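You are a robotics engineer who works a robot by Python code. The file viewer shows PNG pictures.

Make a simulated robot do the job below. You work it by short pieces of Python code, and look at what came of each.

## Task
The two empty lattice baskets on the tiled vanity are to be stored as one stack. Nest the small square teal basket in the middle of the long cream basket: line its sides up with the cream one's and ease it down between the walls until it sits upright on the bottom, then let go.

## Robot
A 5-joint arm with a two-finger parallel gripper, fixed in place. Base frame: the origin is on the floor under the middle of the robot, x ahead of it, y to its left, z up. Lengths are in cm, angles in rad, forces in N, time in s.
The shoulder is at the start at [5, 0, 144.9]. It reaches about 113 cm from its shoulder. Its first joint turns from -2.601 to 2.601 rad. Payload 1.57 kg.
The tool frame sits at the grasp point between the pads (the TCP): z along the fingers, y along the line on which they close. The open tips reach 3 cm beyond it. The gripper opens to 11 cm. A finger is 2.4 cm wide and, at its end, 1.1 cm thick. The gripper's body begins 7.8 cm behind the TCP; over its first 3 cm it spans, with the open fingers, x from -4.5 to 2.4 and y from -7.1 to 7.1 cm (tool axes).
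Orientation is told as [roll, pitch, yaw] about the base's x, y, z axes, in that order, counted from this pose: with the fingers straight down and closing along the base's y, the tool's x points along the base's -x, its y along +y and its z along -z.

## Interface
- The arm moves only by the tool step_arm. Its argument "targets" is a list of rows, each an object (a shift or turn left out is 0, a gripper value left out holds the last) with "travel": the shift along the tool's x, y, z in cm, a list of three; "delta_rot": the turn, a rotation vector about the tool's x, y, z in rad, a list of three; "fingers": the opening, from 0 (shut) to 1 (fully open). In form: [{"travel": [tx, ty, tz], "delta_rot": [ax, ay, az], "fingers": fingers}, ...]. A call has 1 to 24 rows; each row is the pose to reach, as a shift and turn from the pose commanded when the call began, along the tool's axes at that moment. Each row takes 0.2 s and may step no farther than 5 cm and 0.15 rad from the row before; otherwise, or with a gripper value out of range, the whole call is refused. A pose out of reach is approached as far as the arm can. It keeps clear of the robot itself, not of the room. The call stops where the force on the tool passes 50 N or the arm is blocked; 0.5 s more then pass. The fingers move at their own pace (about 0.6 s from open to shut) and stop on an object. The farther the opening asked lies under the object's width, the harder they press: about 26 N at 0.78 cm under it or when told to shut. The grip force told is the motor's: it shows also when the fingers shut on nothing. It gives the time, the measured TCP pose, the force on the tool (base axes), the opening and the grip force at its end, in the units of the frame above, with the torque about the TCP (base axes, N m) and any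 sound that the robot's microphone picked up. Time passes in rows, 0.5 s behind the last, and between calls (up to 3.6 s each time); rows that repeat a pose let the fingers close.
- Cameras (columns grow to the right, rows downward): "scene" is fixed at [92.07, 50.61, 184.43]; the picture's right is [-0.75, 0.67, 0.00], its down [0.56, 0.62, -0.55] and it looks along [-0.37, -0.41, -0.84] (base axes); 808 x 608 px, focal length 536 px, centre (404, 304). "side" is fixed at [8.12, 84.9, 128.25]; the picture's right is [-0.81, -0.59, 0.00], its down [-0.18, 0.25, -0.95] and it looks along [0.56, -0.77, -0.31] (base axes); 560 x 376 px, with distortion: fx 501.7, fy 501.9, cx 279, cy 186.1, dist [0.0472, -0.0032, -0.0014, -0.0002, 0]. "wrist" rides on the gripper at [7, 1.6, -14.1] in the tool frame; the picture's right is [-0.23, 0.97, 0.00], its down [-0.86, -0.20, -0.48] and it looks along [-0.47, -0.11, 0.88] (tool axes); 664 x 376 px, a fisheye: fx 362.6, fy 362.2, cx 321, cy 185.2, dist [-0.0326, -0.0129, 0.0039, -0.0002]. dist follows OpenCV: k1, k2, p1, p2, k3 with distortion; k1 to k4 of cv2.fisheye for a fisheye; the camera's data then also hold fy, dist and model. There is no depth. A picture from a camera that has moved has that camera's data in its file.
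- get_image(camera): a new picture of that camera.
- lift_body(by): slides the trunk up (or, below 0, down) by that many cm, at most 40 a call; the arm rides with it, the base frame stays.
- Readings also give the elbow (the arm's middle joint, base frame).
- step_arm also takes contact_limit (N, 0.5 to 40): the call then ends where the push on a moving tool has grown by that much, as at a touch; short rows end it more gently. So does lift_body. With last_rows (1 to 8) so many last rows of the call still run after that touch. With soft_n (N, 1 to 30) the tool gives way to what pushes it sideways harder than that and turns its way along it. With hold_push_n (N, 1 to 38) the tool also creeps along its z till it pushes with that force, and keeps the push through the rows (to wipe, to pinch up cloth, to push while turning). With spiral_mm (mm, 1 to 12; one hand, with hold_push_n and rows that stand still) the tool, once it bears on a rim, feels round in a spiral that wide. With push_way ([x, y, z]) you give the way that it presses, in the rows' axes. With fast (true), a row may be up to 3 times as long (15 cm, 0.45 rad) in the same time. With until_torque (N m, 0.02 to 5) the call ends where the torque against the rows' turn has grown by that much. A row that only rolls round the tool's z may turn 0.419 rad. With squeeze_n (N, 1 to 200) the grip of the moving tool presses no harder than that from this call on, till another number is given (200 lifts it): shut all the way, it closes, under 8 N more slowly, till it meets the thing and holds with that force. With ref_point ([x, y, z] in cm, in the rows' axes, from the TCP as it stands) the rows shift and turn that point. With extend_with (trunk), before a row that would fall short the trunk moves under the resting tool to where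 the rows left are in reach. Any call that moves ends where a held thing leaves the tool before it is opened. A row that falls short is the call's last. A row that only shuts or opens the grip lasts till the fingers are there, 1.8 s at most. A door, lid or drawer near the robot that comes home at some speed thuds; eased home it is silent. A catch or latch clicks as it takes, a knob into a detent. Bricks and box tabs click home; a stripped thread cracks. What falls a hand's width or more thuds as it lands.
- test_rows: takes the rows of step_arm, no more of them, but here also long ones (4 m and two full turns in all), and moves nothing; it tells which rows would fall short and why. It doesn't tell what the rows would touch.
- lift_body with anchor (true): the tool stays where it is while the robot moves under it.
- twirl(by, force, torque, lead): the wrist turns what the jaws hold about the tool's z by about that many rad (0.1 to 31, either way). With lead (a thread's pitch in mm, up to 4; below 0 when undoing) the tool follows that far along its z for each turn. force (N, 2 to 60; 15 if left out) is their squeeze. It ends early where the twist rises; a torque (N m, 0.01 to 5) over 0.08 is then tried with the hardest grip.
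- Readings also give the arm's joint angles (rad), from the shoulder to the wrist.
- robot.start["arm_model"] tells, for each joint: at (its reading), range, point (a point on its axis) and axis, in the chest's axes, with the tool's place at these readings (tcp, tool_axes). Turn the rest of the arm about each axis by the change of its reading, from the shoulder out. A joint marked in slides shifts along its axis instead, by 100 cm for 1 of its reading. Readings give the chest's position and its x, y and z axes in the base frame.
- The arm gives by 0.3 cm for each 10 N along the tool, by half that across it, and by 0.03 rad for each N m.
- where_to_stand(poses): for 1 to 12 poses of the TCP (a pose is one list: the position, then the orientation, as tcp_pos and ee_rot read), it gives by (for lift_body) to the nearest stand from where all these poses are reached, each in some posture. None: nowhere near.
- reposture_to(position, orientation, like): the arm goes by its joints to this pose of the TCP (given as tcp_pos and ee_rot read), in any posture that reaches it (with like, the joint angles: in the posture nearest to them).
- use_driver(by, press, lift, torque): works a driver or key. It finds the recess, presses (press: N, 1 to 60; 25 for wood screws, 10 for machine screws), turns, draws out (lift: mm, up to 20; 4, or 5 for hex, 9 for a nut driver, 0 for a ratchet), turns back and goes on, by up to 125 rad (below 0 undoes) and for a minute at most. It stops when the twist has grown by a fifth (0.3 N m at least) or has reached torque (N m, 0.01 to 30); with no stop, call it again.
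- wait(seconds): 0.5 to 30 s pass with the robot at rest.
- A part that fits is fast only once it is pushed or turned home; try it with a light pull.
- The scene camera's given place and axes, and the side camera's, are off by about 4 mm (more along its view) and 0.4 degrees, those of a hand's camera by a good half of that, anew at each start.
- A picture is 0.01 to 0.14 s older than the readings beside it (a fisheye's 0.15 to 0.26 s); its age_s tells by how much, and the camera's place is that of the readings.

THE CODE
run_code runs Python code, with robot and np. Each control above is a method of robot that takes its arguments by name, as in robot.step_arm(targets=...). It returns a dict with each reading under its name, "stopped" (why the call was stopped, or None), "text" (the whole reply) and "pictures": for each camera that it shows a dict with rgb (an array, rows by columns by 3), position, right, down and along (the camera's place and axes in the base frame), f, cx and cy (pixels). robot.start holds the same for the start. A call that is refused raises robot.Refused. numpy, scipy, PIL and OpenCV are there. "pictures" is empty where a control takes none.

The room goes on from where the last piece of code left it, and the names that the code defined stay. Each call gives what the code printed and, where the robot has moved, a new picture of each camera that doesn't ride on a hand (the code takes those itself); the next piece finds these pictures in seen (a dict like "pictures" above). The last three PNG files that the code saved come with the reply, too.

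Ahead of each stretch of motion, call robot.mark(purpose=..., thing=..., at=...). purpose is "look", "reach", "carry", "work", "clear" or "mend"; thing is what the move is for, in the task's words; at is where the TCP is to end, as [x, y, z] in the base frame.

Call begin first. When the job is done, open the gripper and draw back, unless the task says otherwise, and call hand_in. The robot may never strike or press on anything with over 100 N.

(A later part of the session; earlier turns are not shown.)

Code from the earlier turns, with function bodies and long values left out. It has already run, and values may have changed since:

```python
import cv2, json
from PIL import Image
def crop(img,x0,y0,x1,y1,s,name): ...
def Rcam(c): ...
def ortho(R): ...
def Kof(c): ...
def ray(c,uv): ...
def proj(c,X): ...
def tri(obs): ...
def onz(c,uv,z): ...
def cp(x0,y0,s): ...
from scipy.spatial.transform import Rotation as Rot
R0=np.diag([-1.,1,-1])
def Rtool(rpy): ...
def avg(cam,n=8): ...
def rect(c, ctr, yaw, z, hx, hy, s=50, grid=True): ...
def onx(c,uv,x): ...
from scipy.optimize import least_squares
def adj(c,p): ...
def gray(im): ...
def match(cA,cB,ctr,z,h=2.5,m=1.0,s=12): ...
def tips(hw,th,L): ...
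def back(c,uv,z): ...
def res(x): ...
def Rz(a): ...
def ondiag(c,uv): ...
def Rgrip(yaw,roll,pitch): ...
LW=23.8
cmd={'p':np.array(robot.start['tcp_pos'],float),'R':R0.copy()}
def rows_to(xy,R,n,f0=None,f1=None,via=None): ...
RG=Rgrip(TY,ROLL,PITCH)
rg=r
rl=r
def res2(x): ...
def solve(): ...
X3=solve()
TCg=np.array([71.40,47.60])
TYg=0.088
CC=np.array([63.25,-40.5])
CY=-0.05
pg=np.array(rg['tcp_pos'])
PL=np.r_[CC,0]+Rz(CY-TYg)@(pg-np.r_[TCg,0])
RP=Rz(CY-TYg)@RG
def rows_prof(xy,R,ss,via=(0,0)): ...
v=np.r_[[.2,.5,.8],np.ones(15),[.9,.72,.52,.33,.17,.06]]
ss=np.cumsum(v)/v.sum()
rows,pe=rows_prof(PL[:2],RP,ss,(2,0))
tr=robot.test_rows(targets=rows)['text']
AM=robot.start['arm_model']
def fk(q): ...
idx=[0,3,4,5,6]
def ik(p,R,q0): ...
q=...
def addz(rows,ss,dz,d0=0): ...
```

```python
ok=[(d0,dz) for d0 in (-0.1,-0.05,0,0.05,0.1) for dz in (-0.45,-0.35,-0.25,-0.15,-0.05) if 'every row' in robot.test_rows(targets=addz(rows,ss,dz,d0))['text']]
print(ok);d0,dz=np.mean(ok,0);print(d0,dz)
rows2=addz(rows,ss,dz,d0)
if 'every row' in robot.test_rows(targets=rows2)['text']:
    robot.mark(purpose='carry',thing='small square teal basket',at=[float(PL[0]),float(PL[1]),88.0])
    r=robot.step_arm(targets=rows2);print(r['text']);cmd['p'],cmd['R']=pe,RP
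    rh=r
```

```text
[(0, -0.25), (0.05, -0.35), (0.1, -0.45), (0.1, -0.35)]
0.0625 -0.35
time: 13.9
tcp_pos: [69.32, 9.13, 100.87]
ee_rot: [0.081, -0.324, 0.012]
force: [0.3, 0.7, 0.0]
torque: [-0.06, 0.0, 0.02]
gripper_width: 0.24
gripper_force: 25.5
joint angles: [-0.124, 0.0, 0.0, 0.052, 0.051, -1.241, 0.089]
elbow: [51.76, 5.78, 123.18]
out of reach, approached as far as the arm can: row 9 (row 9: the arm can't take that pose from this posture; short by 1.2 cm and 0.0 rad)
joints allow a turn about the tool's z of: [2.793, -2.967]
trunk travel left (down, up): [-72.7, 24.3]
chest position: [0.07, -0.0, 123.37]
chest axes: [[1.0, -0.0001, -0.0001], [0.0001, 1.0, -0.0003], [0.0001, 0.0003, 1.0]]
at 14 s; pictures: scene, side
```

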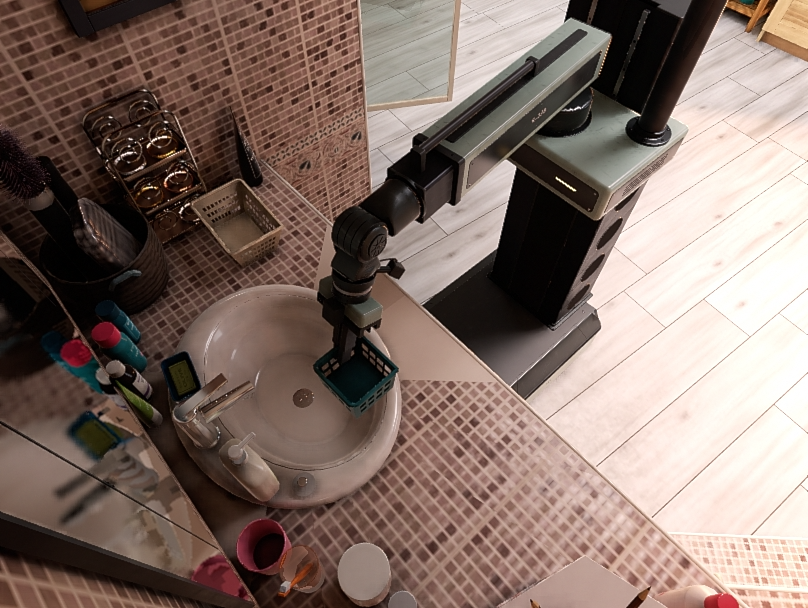

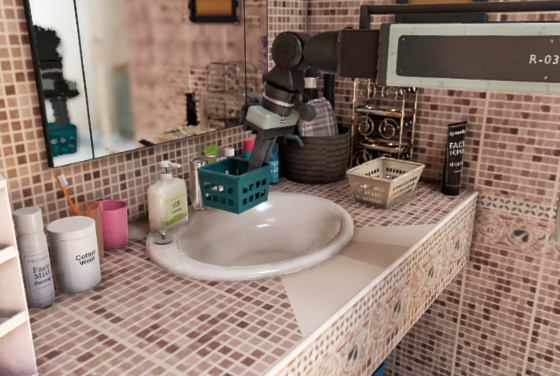

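```python
cmd['p']=np.array(r['tcp_pos'],float);cmd['R']=Rtool(r['ee_rot'])
print(fk(r['joint angles'])[0],Rot.from_matrix(fk(r['joint angles'])[1]@R0).as_euler('xyz'),Rot.from_matrix(RP@R0).as_euler('xyz'))
import time
t0=time.time()
def okr(rr): return 'every row' in robot.test_rows(targets=rr)['text']
zs=np.arange(-0.5,0.51,0.05)
for d in ([0,0],[0,-1],[0,-4],[0,4],[4,0],[-3,0],[0,-12],[0,12],[20,0]):
    print(d,''.join('#' if okr([{'travel':(cmd['R'].T@np.array([d[0],d[1],z])).tolist()}]) else '.' for z in zs))
print(time.time()-t0)
```

```text
[ 69.265   9.169 -22.469] [ 0.084 -0.323  0.013] [ 0.085 -0.329 -0.075]
[0, 0] ...############......
[0, -1] ...###########.......
[0, -4] ...##########........
[0, 4] ..###########........
[4, 0] ..###########........
[-3, 0] ...###########.......
[0, -12] ....#########........
[0, 12] ..##########.........
[20, 0] ....#######..........
38.19681406021118
at 14 s; pictures: scene, side
```

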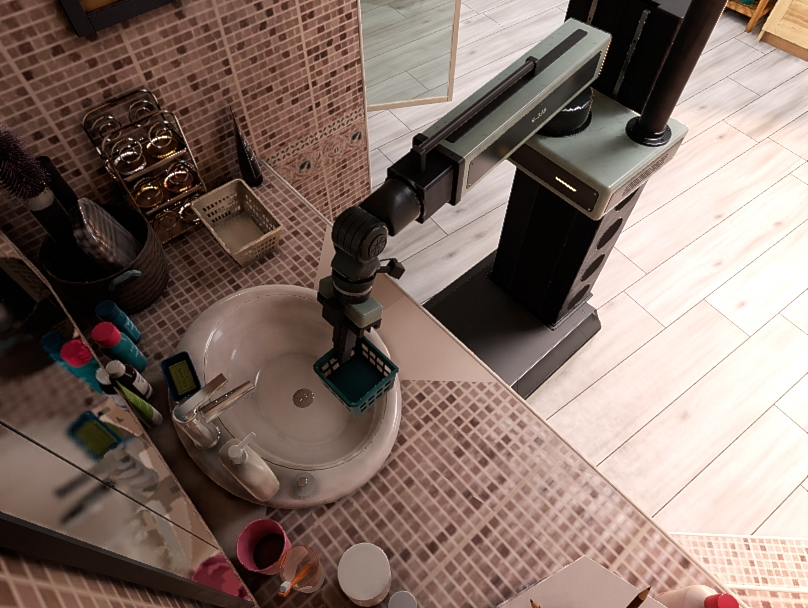

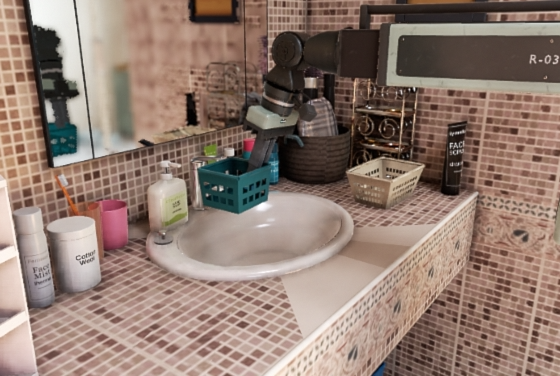

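```python
RP=Rz(CY-TYg)@Rtool(rg['ee_rot'])
cmd['R']=Rtool([0.083,-0.324,0.0125])
n=20;u=np.arange(1,n+1)/n;ss=u*u*(3-2*u)
rows,pe=rows_prof(PL[:2],RP,ss,(1.5,0));print(pe)
dzs=np.arange(-0.6,0.61,0.1)
print(dzs)
for d0 in (-0.3,-0.2,-0.1,0,0.1):
    print(d0,''.join('#' if okr(addz(rows,ss,dz-d0,d0)) else '.' for dz in dzs))
We=robot.get_image(camera='wrist')['pictures']['wrist']
crop(We['rgb'],0,0,664,376,2,'a.png')
```

```text
[ 61.581 -45.609 100.891]
[-0.6 -0.5 -0.4 -0.3 -0.2 -0.1 -0.   0.1  0.2  0.3  0.4  0.5  0.6]
-0.3 .............
-0.2 ..###........
-0.1 ..###........
0 ..###........
0.1 ..###........
at 14 s; pictures: scene, side, a.png
```

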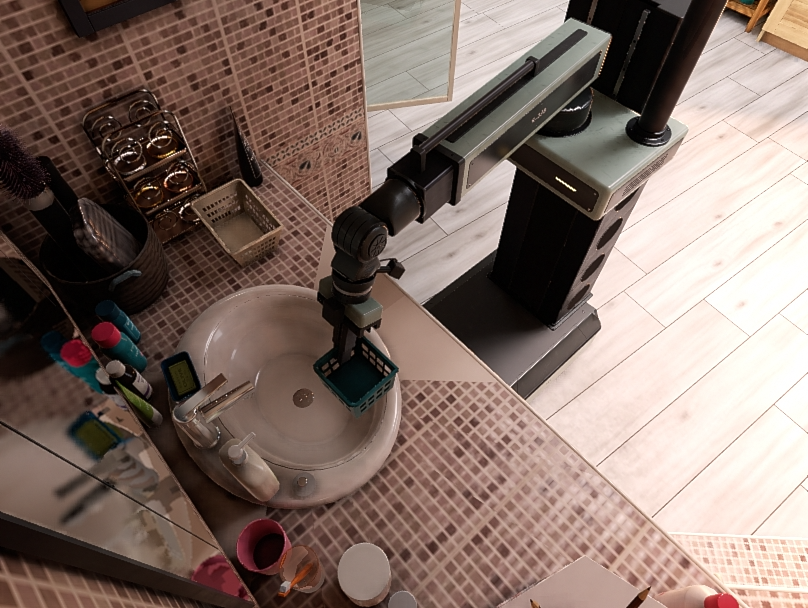

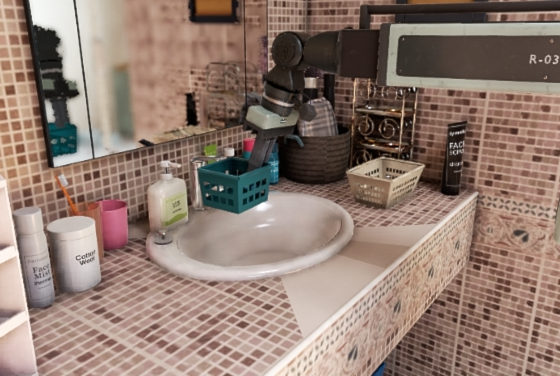

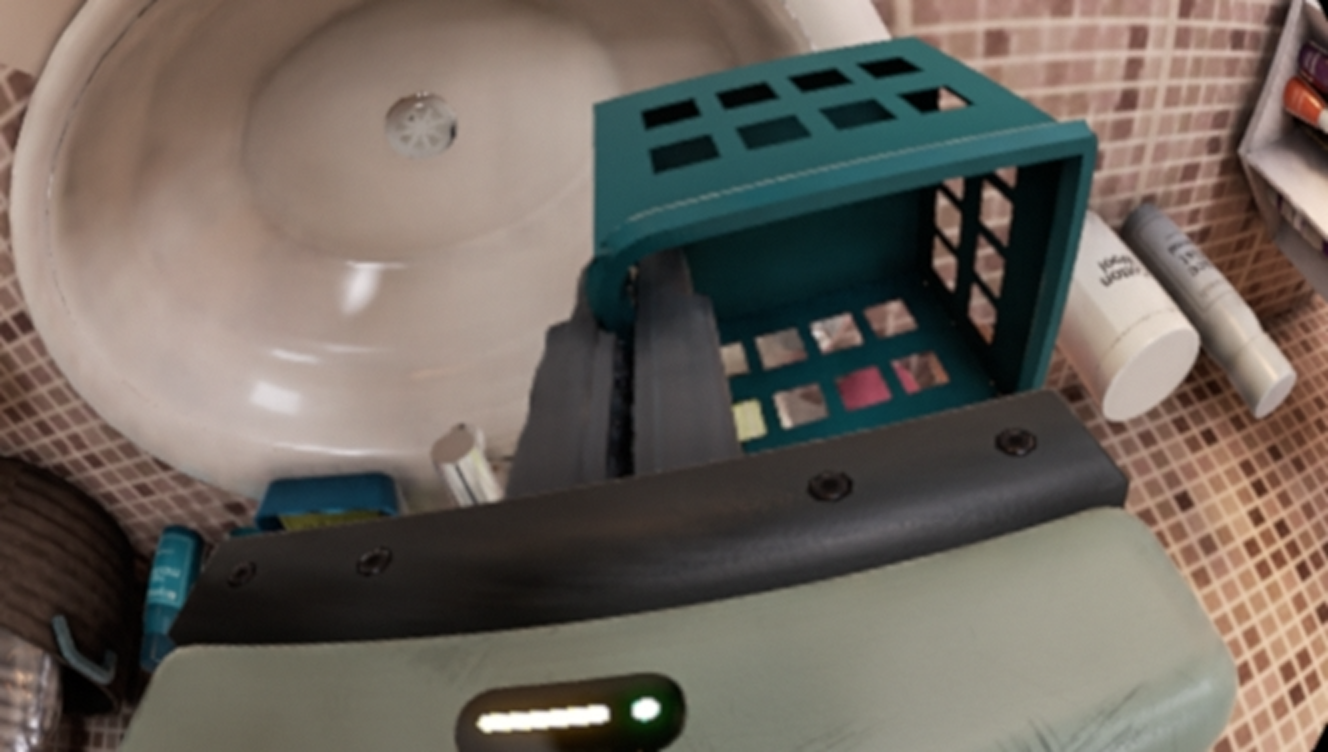

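```python
def withz(rows,zz): return [dict(r_,travel=(np.array(r_['travel'])+cmd['R'].T@np.array([0,0,z])).tolist()) for r_,z in zip(rows,zz)]
zz=-0.07-0.23*ss
band={}
for k in (1,4,6,8,10,12,14,16,19):
    e=[]
    for sg in (-1,1):
        lo,hi=0,0.64
        for it in range(5):
            m=(lo+hi)/2;z2=zz.copy();z2[k]+=sg*m;z2[k-1]+=sg*m*0.8
            if okr(withz(rows[:k+1],z2)): lo=m
            else: hi=m
        e.append(zz[k]+sg*lo)
    band[k]=e;print(k,round(ss[k],2),np.array(e))
```

```text
1 0.03 [-0.396  0.124]
4 0.16 [-0.266  0.194]
6 0.28 [-0.295  0.205]
8 0.43 [-0.288  0.192]
10 0.57 [-0.342  0.178]
12 0.72 [-0.455  0.025]
14 0.84 [-0.564 -0.084]
16 0.94 [-0.606 -0.146]
19 1.0 [-0.46  0.04]
at 14 s; pictures: scene, side
```

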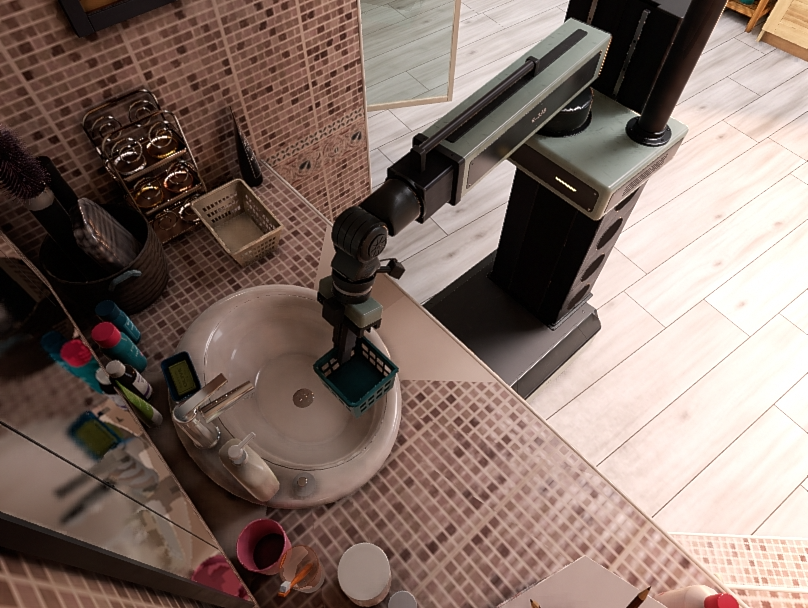

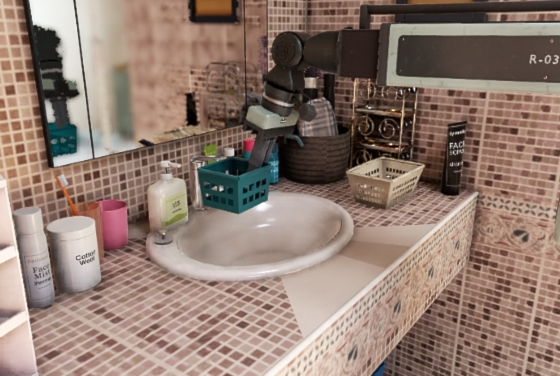

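```python
ks=sorted(band);zc=np.interp(ss,[ss[k] for k in ks],[np.mean(band[k]) for k in ks])
rows2=withz(rows,zc)
print([okr(withz(rows,zc+o)) for o in (-0.18,-0.1,0,0.1,0.18)])
if okr(rows2):
    robot.mark(purpose='carry',thing='small square teal basket',at=[float(PL[0]),float(PL[1]),88.0])
    r=robot.step_arm(targets=rows2);print(r['text']);cmd['p'],cmd['R']=pe,RP
    rh=r
```

```text
[True, True, True, True, True]
time: 15.2
tcp_pos: [68.97, 4.54, 100.86]
ee_rot: [0.087, -0.328, 0.001]
force: [-0.8, -0.1, -0.8]
torque: [-0.03, 0.01, -0.02]
gripper_width: 0.24
gripper_force: 26.2
joint angles: [-0.044, 0.0, 0.0, 0.042, 0.08, -1.241, 0.012]
elbow: [51.16, 2.26, 123.54]
out of reach, approached as far as the arm can: row 4 (row 4: the arm can't take that pose from this posture; short by 1.2 cm and 0.0 rad)
joints allow a turn about the tool's z of: [2.967, -2.967]
trunk travel left (down, up): [-72.7, 24.3]
chest position: [0.07, -0.02, 123.38]
chest axes: [[1.0, -0.0001, -0.0001], [0.0001, 1.0, -0.0001], [0.0001, 0.0001, 1.0]]
at 15 s; pictures: scene, side
```

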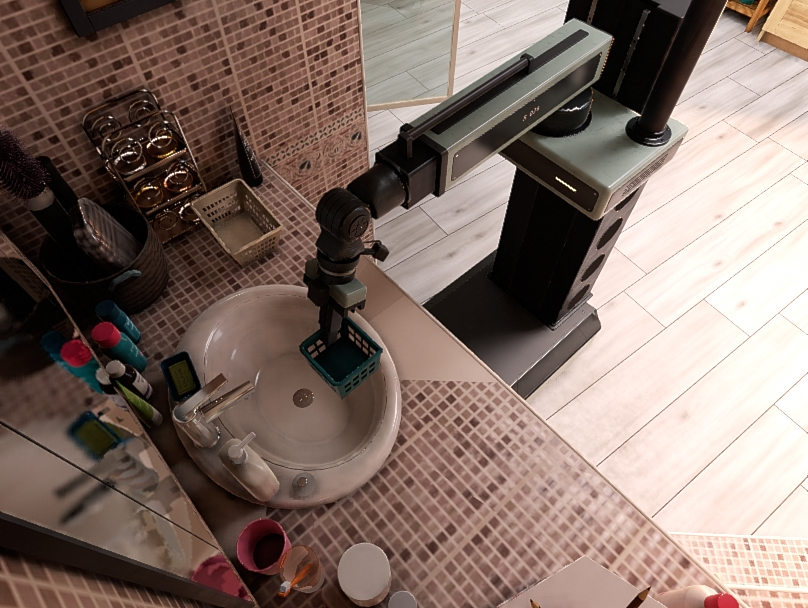

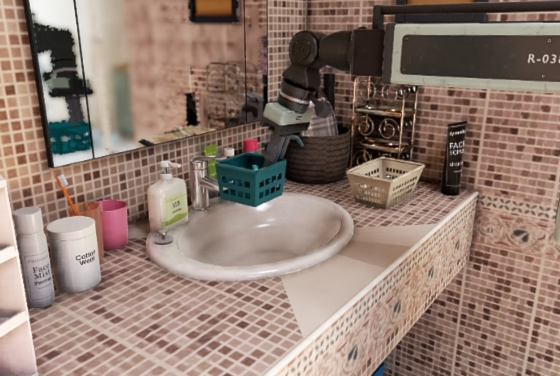

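```python
cmd['p']=np.array(r['tcp_pos'],float);cmd['R']=Rtool(r['ee_rot'])
import re
def bad(rr):
    t=robot.test_rows(targets=rr)['text']
    if 'every row' in t: return []
    return [int(x) for x in re.search(r'row ([\d, ]+)\(',t).group(1).replace(' ','').split(',') if x]
def scan(rows,zs):
    for z in zs:
        B=bad(withz(rows,np.full(len(rows),z)));print('%5.2f'%z,''.join('.' if i+1 in B else '#' for i in range(len(rows))))
still=[{'travel':[0,0,0]} for i in range(24)]
scan(still,np.arange(0.5,-0.56,-0.075))
print()
n=24;u=np.arange(1,n+1)/n;ss=u*u*(3-2*u)
rows,pe=rows_prof(PL[:2],RP,ss,(1.5,0))
scan(rows,np.arange(0.5,-0.66,-0.075))
print(robot.test_rows(targets=withz(still,np.full(24,0.4)))['text'])
```

```text
0.50 ....###.###.............
 0.42 ..######################
 0.35 .#######################
 0.27 ########################
 0.20 ########################
 0.12 ########################
 0.05 ########################
-0.03 ########################
-0.10 ########################
-0.18 ########################
-0.25 #..............#........
-0.33 ........................
-0.40 ........................
-0.48 ........................
-0.55 ........................

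 0.50 ....##..#...............
 0.42 ....#######.............
 0.35 ..##########............
 0.27 #############...........
 0.20 #############......#.###
 0.12 ###############...######
 0.05 ########################
-0.03 ########################
-0.10 ####...#.###############
-0.18 ##..........############
-0.25 ............############
-0.33 .............######.##..
-0.40 .............#.####.#...
-0.48 ...............##.......
-0.55 ...............#........
-0.63 ........................
would fall short: row 1, 2 (row 1: the arm can't take that pose from this posture; short by 0.4 cm and 0.0 rad; no clear posture reaches the last pose from here; it does with the tool turned by [-0.244, 0.0, -0.087] rad about the base axes; with extend_with the robot looks for a place from which the rows are in reach)
at 15 s; pictures: scene, side
```

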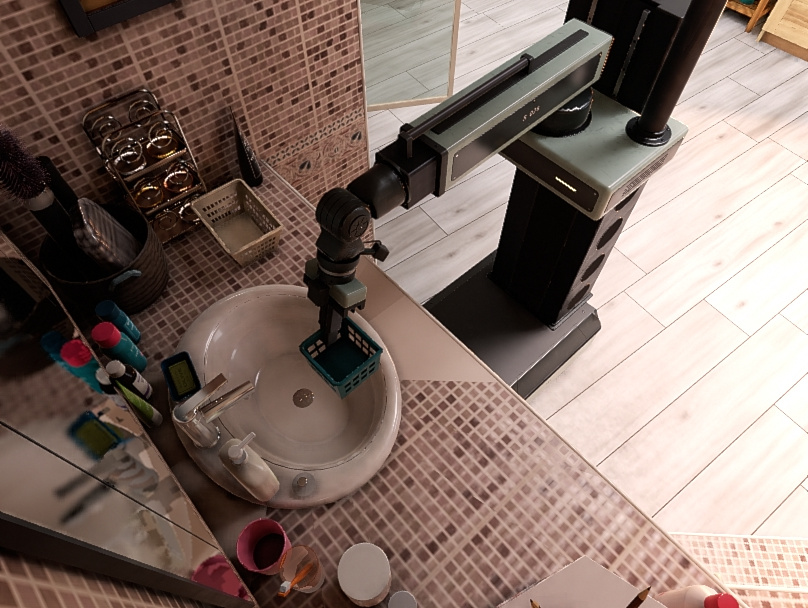

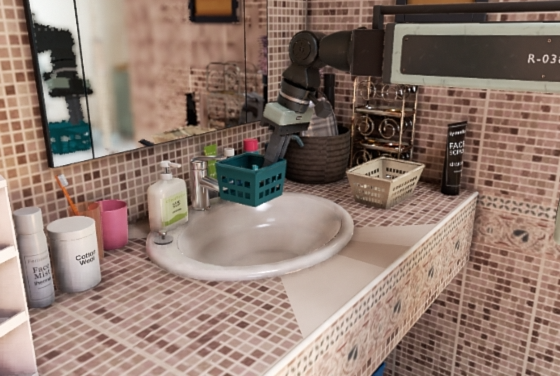

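```python
def bands(rows,zs):
    A=np.array([[ (i+1 not in B) for i in range(len(rows))] for B in [bad(withz(rows,np.full(len(rows),z))) for z in zs]])
    hi=np.array([zs[A[:,i]].max() if A[:,i].any() else np.nan for i in range(len(rows))]);lo=np.array([zs[A[:,i]].min() if A[:,i].any() else np.nan for i in range(len(rows))])
    return lo,hi
zs=np.arange(-0.7,0.66,0.05);np.set_printoptions(precision=2,linewidth=200)
BB={}
for st in (-0.2,-0.5,-1,1,-2.1,2.1):
    rr=[{'travel':(cmd['R'].T@np.array([0,st*(i+1),0])).tolist()} for i in range(24)]
    lo,hi=bands(rr,zs);BB[st]=(lo,hi);print(st,'lo',lo);print(st,'hi',hi)
```

```text
-0.2 lo [-0.25 -0.2  -0.1  -0.1  -0.1  -0.05 -0.05 -0.1  -0.05 -0.05 -0.05 -0.05 -0.1  -0.15 -0.15 -0.2  -0.2  -0.2  -0.15 -0.1  -0.15 -0.15 -0.15 -0.15]
-0.2 hi [0.3  0.3  0.35 0.35 0.45 0.45 0.45 0.45 0.45 0.45 0.45 0.4  0.4  0.35 0.35 0.3  0.3  0.3  0.35 0.35 0.3  0.35 0.35 0.35]
-0.5 lo [-0.2  -0.2  -0.1  -0.1  -0.05 -0.05 -0.05 -0.05 -0.05 -0.05 -0.05 -0.1  -0.15 -0.2  -0.2  -0.25 -0.25 -0.2  -0.2  -0.1  -0.2  -0.15 -0.15 -0.2 ]
-0.5 hi [0.25 0.3  0.35 0.4  0.45 0.45 0.45 0.4  0.45 0.45 0.45 0.4  0.4  0.3  0.35 0.25 0.3  0.3  0.3  0.35 0.3  0.35 0.35 0.3 ]
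-1 lo [-0.2  -0.2  -0.15 -0.1  -0.05 -0.05 -0.05 -0.1  -0.05 -0.1  -0.1  -0.1  -0.15 -0.25 -0.2  -0.35 -0.3  -0.3  -0.25 -0.15 -0.3  -0.2  -0.25 -0.25]
-1 hi [0.25 0.3  0.35 0.35 0.45 0.5  0.45 0.4  0.45 0.45 0.45 0.4  0.35 0.3  0.3  0.2  0.25 0.25 0.25 0.3  0.25 0.3  0.3  0.25]
1 lo [-0.2  -0.2  -0.1  -0.1   0.    0.    0.   -0.05  0.   -0.05  0.   -0.05 -0.1  -0.2  -0.15 -0.3  -0.2  -0.2  -0.15 -0.05 -0.2  -0.1  -0.15 -0.15]
1 hi [0.25 0.3  0.4  0.4  0.5  0.5  0.5  0.45 0.5  0.5  0.5  0.45 0.4  0.35 0.35 0.3  0.3  0.3  0.35 0.4  0.35 0.4  0.4  0.4 ]
-2.1 lo [-0.25 -0.25 -0.15 -0.1   0.    0.    0.   -0.1  -0.05 -0.1  -0.1  -0.15 -0.25 -0.45 -0.35 -0.6  -0.45 -0.4  -0.35 -0.25 -0.45 -0.35 -0.35 -0.35]
-2.1 hi [0.25 0.25 0.35 0.35 0.55 0.5  0.5  0.4  0.5  0.4  0.4  0.35 0.3  0.2  0.2  0.1  0.15 0.15 0.15 0.25 0.15 0.2  0.2  0.2 ]
2.1 lo [-0.25 -0.2  -0.1  -0.1   0.05  0.05  0.05  0.    0.05  0.    0.    0.   -0.1  -0.25 -0.15 -0.4  -0.25 -0.25 -0.15 -0.05 -0.25 -0.15 -0.15 -0.1 ]
2.1 hi [0.25 0.25 0.4  0.4  0.6  0.55 0.55 0.5  0.55 0.55 0.55 0.5  0.4  0.3  0.35 0.25 0.3  0.3  0.3  0.4  0.35 0.4  0.4  0.4 ]
at 15 s; pictures: scene, side
```

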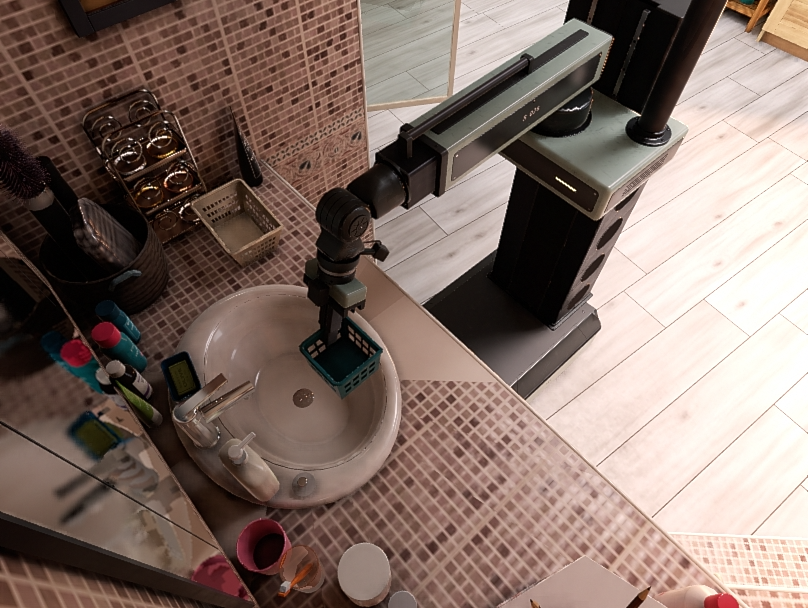

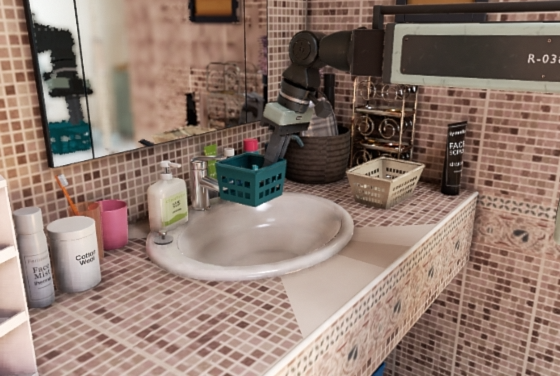

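```python
q0=np.array(r['joint angles']);tgt=np.r_[PL[:2],r['tcp_pos'][2]]
q1,zc_=ik(tgt,RP,q0);print(q1,zc_)
worst=0
for s in np.linspace(0,1,11):
    p,R=fk(q0+(q1-q0)*s);up=R@Rtool(rg['ee_rot']).T@[0,0,1];worst=max(worst,np.arccos(min(1,up[2])))
    print(round(s,1),p+[0,0,zc_],round(float(np.arccos(min(1,up[2]))),3),p+R@[-2.4,-5.8,-8]+[0,0,zc_])
if worst<0.06:
    robot.mark(purpose='carry',thing='small square teal basket',at=[float(PL[0]),float(PL[1]),88.0])
    try:
        r=robot.reposture_to(position=tgt.tolist(),orientation=Rot.from_matrix(RP@R0).as_euler('xyz').tolist(),like=q1.tolist());print(r['text']);rh=r
    except robot.Refused as e: print('refused',e)
```

```text
[ 0.77  0.    0.    0.16  0.28 -1.38 -0.73] 123.30446415111021
0.0 [ 68.76   4.61 100.88] 0.003 [ 68.66  -1.88 108.71]
0.1 [ 69.8   -0.15 100.82] 0.006 [ 69.69  -6.6  108.67]
0.2 [ 70.47  -5.04 100.77] 0.012 [ 70.36 -11.48 108.64]
0.3 [ 70.78 -10.05 100.73] 0.017 [ 70.64 -16.47 108.61]
0.4 [ 70.69 -15.13 100.71] 0.02 [ 70.53 -21.55 108.59]
0.5 [ 70.21 -20.27 100.7 ] 0.021 [ 70.01 -26.7  108.58]
0.6 [ 69.32 -25.43 100.7 ] 0.021 [ 69.06 -31.86 108.57]
0.7 [ 68.01 -30.58 100.72] 0.018 [ 67.69 -37.01 108.59]
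0.8 [ 66.29 -35.68 100.75] 0.014 [ 65.89 -42.12 108.61]
0.9 [ 64.14 -40.7  100.8 ] 0.008 [ 63.65 -47.15 108.65]
1.0 [ 61.58 -45.61 100.86] 0.0 [ 60.98 -52.05 108.71]
time: 17.7
tcp_pos: [61.63, -45.56, 100.64]
ee_rot: [0.087, -0.326, -0.073]
force: [0.9, -0.4, -1.5]
torque: [-0.07, 0.0, -0.05]
gripper_width: 0.24
gripper_force: 26.2
joint angles: [0.766, 0.0, 0.0, 0.159, 0.279, -1.382, -0.737]
elbow: [46.38, -40.12, 123.13]
trunk travel left (down, up): [-72.7, 24.3]
chest position: [0.05, 0.02, 123.17]
chest axes: [[1.0, 0.0, -0.0002], [0.0, 1.0, 0.0], [0.0002, 0.0, 1.0]]
at 18 s; pictures: scene, side
```

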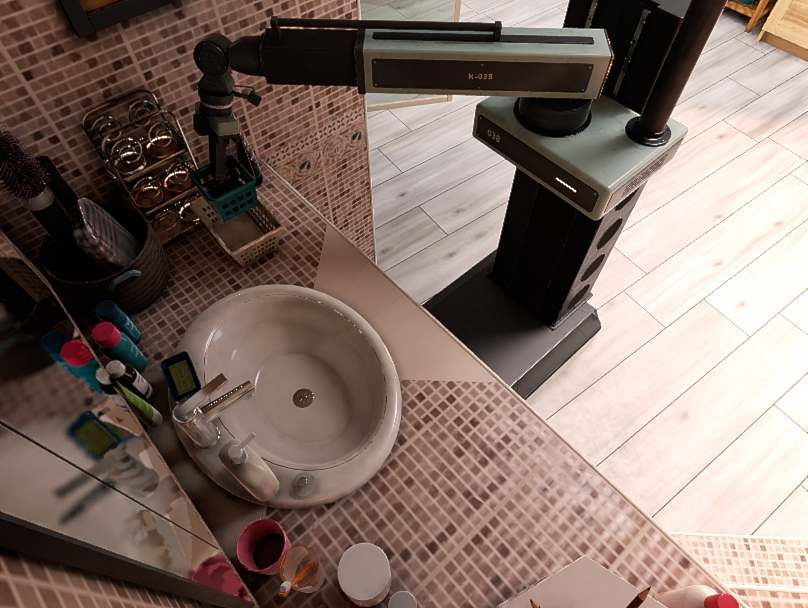

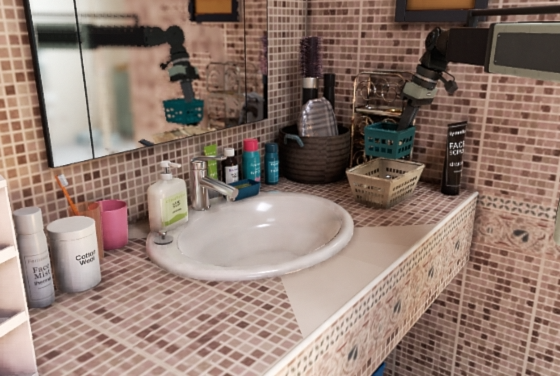

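```python
Wh=avg('wrist',4);Sh=avg('scene',6);Dh=avg('side',6)
def boxlines(ctr,R,hb,ht,h):
    L=[];cs=[(1,1),(1,-1),(-1,-1),(-1,1)]
    B=[ctr+R@np.array([a*hb[0],b*hb[1],0]) for a,b in cs];T=[ctr+R@np.array([a*ht[0],b*ht[1],h]) for a,b in cs]
    for i in range(4): L+=[(B[i],B[(i+1)%4]),(T[i],T[(i+1)%4]),(B[i],T[i])]
    return L
ZC=81.2
def tealpose(rr):
    Q=Rtool(rr['ee_rot'])@Rtool(rg['ee_rot']).T
    return np.array(rr['tcp_pos'])+Q@(np.r_[TCg,ZC]-pg),Q@Rz(TYg)
def overlay(c,box,s,sets,gam=0.7):
    x0,y0,x1,y1=box
    im=cv2.resize(np.ascontiguousarray(c['rgb'][y0:y1,x0:x1]),None,fx=s,fy=s,interpolation=cv2.INTER_CUBIC)
    im=(255*(im/255.)**gam).astype(np.uint8)
    for L,col in sets:
        for A,B in L:
            p=(proj(c,np.linspace(A,B,14))-[x0,y0]+.5)*s-.5
            for q in p: cv2.circle(im,(int(round(q[0])),int(round(q[1]))),1,col,-1)
    return im
cream=boxlines(np.r_[CC,ZC],Rz(CY),(4.9,7.75),(6.7,10.1),8.7)
def teal(rr): return boxlines(*tealpose(rr),(4.35,4.6),(4.97,5.2),7.2)
print(tealpose(rh))
sets=[(cream,(255,0,0)),(teal(rh),(255,255,0))]
Image.fromarray(overlay(adj(Wh,X3[12:18]),(0,0,664,376),2.5,sets)).save('a.png')
Image.fromarray(overlay(adj(Sh,X3[:6]),(165,85,295,275),6,sets)).save('b.png')
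Image.fromarray(overlay(adj(Dh,X3[6:12]),(335,20,505,215),6,sets)).save('c.png')
```

```text
(array([ 63.29, -40.44,  94.13]), array([[ 1.  ,  0.05, -0.  ],
       [-0.05,  1.  , -0.  ],
       [ 0.  ,  0.  ,  1.  ]]))
at 18 s; pictures: a.png, b.png, c.png
```

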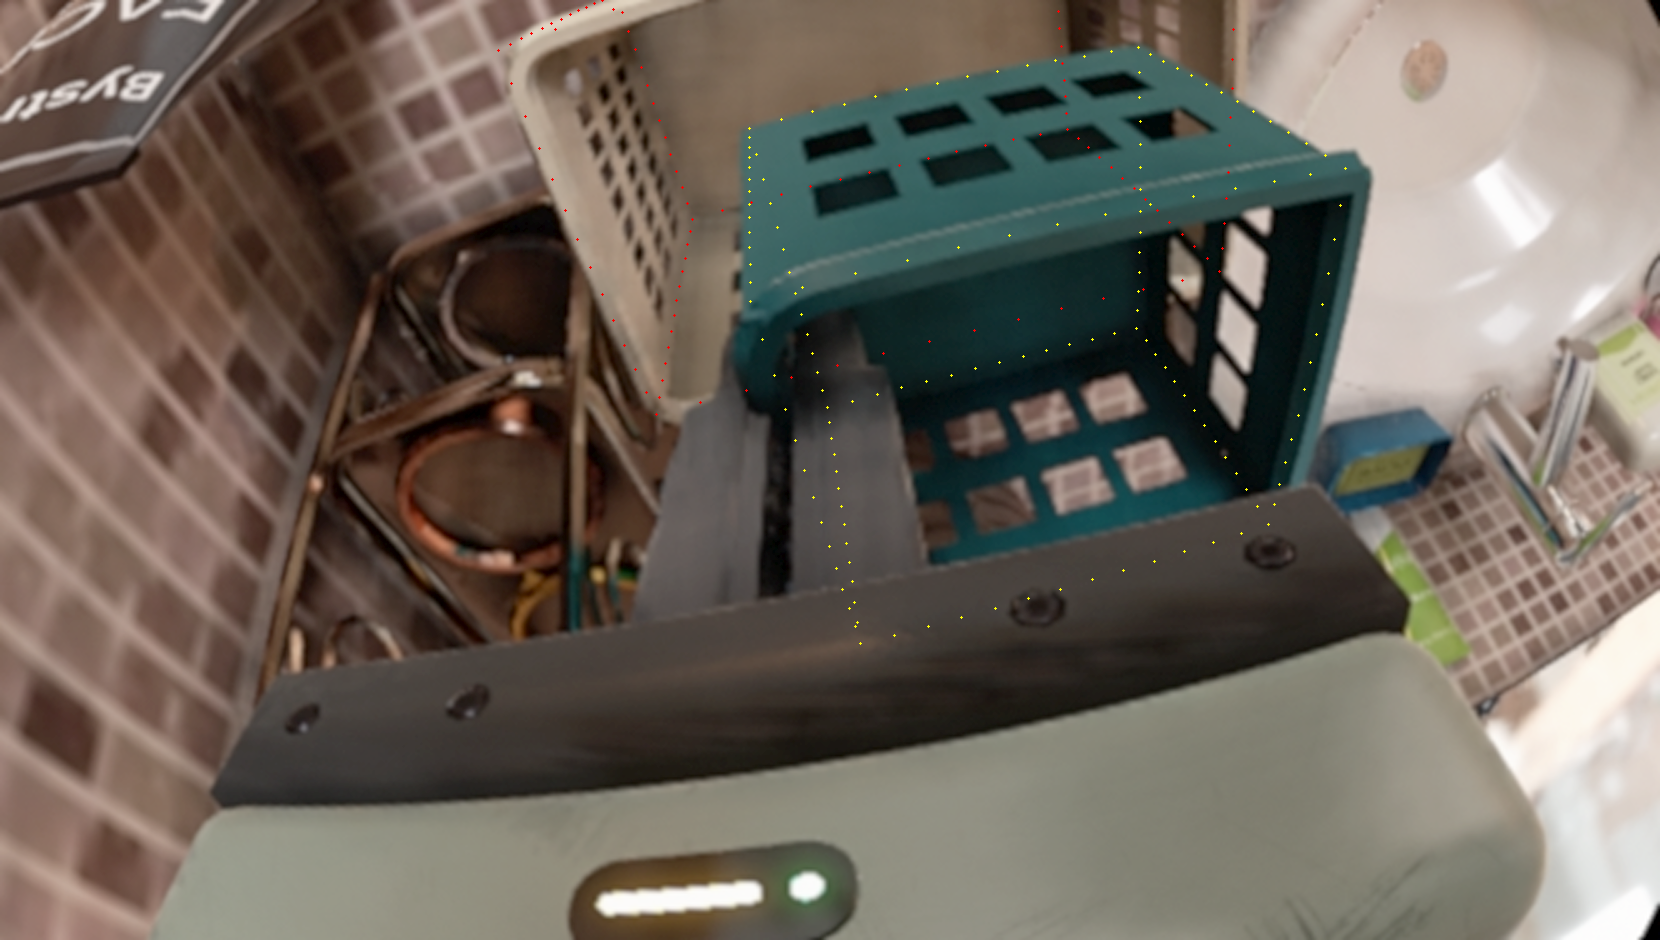

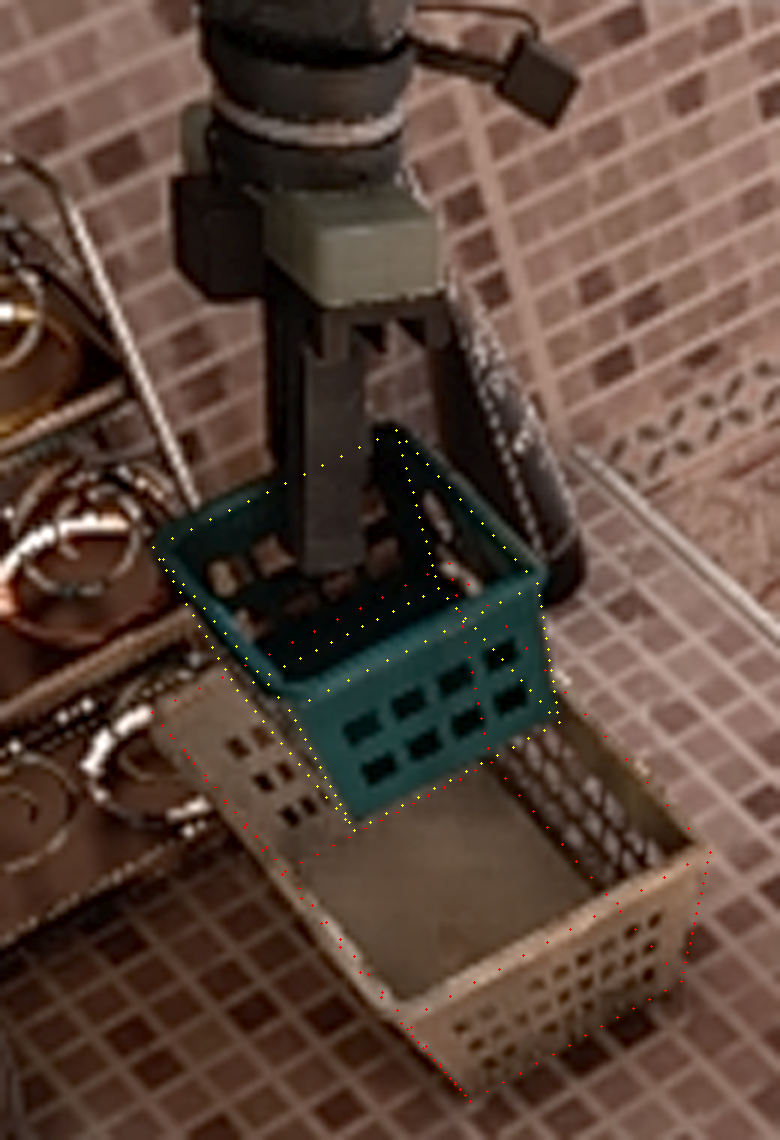

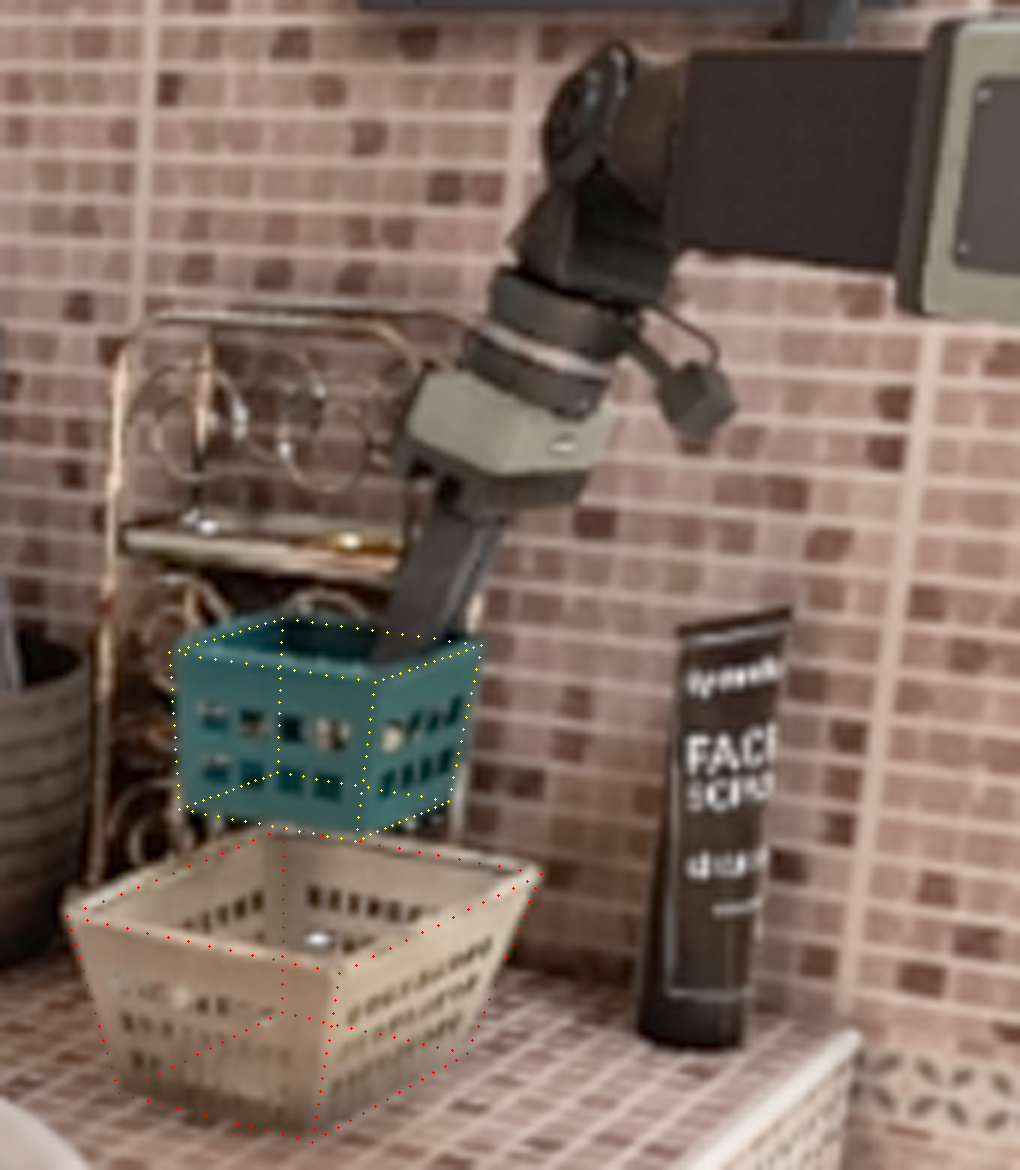

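```python
Wh1=adj(Wh,X3[12:18]);Dh1=adj(Dh,X3[6:12]);Sh1=adj(Sh,X3[:6])
c_=cp(0,0,2.5);b=cp(335,20,6)
tube,e=tri([(Wh1,c_(123,172)),(Dh1,b(676,628))]);print('tube near top',tube,e)
Rh=Rtool(rh['ee_rot']);pf=np.r_[rh['tcp_pos'][:2],87.9]
def dbox(Pw,p,lo,hi):
    l=Rh.T@(Pw-p);return np.linalg.norm(l-np.clip(l,lo,hi))
cl=[]
for nm,lo,hi in [('body',[-2.6,-6,-13.5],[2.6,6,-7.8]),('flange',[-4.2,-4.2,-28],[4.2,4.2,-13]),('cam',[4,-0.5,-19],[9.5,4,-13]),('motor',[-4.6,-1.7,-12],[0,1.7,-7.8])]:
    dt=min(dbox(tube-[0,0,k],pf,lo,hi) for k in range(0,15));dr=min(dbox(np.array([64.4,-51.0,z]),pf,lo,hi) for z in range(82,115))
    print(nm,round(dt,1),round(dr,1));cl+=[dt,dr]
wc=pf-23.8*Rh[:,2];ax=wc-[5,0,wc[2]];ax/=np.linalg.norm(ax);dd=tube-wc;print('arm',dd@ax,np.cross(ax,dd)[2],dd[2])
Image.fromarray(np.hstack([rect(Wh1,CC,CY,z,9,12,36) for z in (89.9,81.45)])).save('a.png')
if min(cl)>1.2:
    r=robot.lift_body(by=90.2-rh['tcp_pos'][2],contact_limit=4);print(r['text']);rm=r
```

```text
tube near top [ 51.89 -52.81 101.64] [array([-0.3, -0.2]), array([-0.1,  0. ])]
body 2.7 3.1
flange 2.3 3.2
cam 6.0 11.7
motor 7.5 3.1
arm 2.5292541958617263 -5.535406677321037 -8.725164349425825
time: 24.7
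tcp_pos: [61.61, -45.63, 90.38]
ee_rot: [0.087, -0.326, -0.073]
force: [0.1, -0.5, -0.9]
torque: [-0.09, -0.01, 0.01]
gripper_width: 0.24
gripper_force: 26.2
joint angles: [0.766, 0.0, 0.0, 0.159, 0.279, -1.381, -0.737]
elbow: [46.75, -40.06, 112.95]
trunk travel left (down, up): [-62.3, 34.7]
chest position: [0.07, -0.01, 112.84]
chest axes: [[1.0, 0.0, -0.0001], [0.0, 1.0, 0.0], [0.0001, 0.0, 1.0]]
at 25 s; pictures: scene, side, a.png
```

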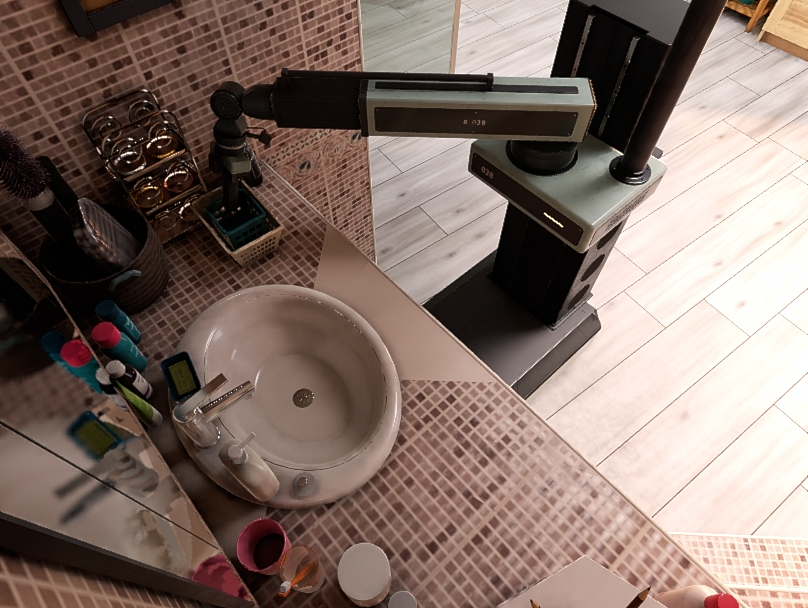

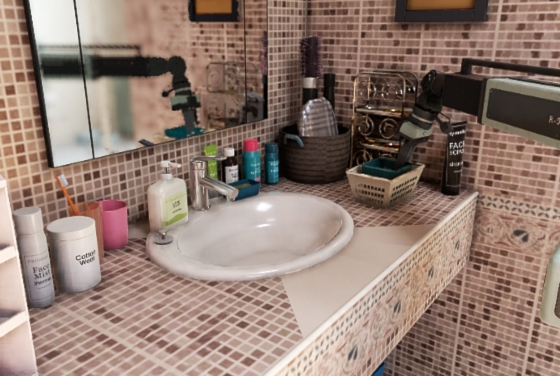

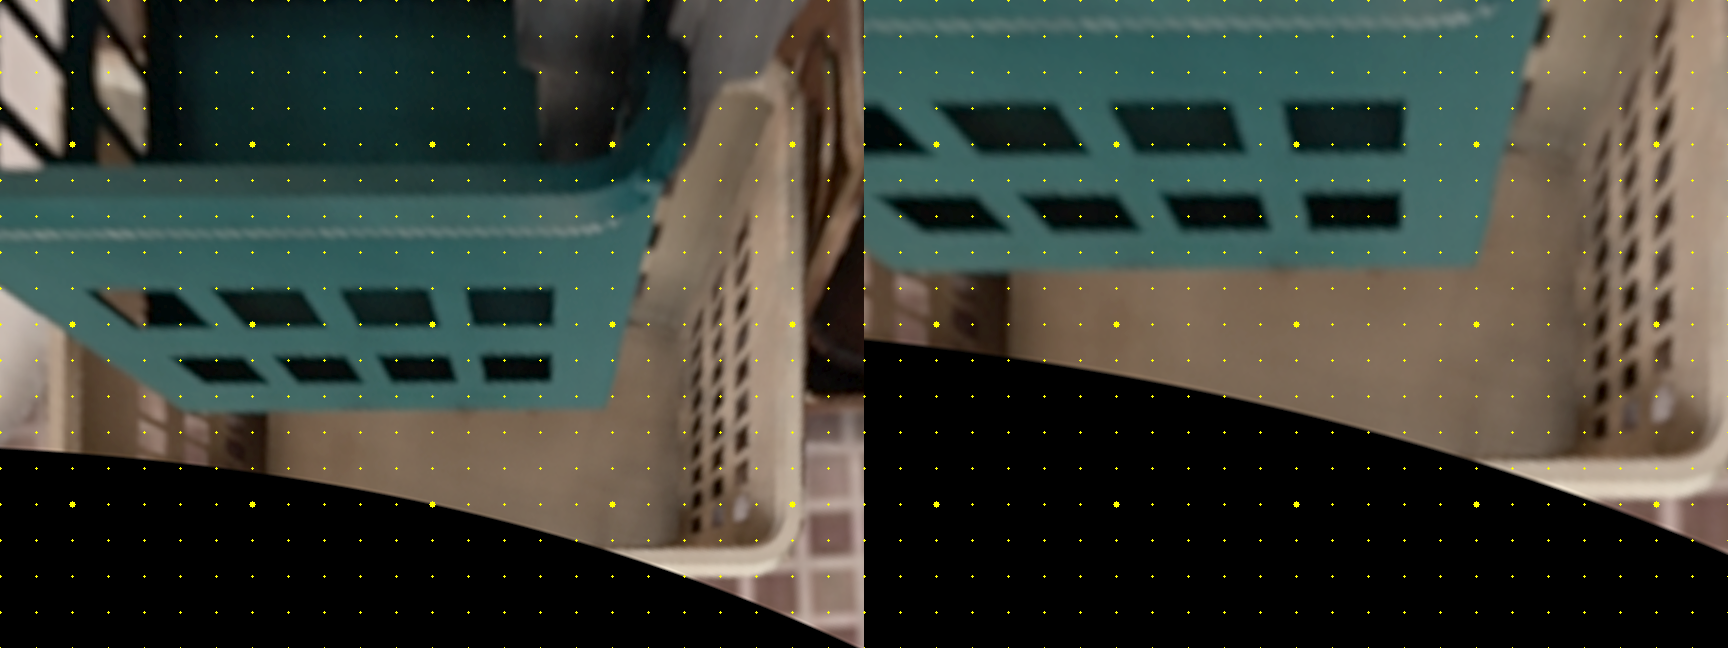

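```python
Wm=adj(avg('wrist',4),X3[12:18]);Sm=adj(avg('scene',6),X3[:6]);Dm=adj(avg('side',6),X3[6:12])
sets=[(cream,(255,0,0)),(teal(rm),(255,255,0))]
Image.fromarray(overlay(Wm,(0,0,664,376),2.5,sets)).save('a.png')
Image.fromarray(np.vstack([np.hstack([rect(Sm,CC,CY,z,9,12,36) for z in (89.9,91.1)]),np.hstack([rect(Wm,CC,CY,z,9,12,36) for z in (89.9,91.1)])])).save('b.png')
Image.fromarray(overlay(Dm,(335,60,505,215),6,sets)).save('c.png')
```

```text
at 25 s; pictures: a.png, b.png, c.png
```

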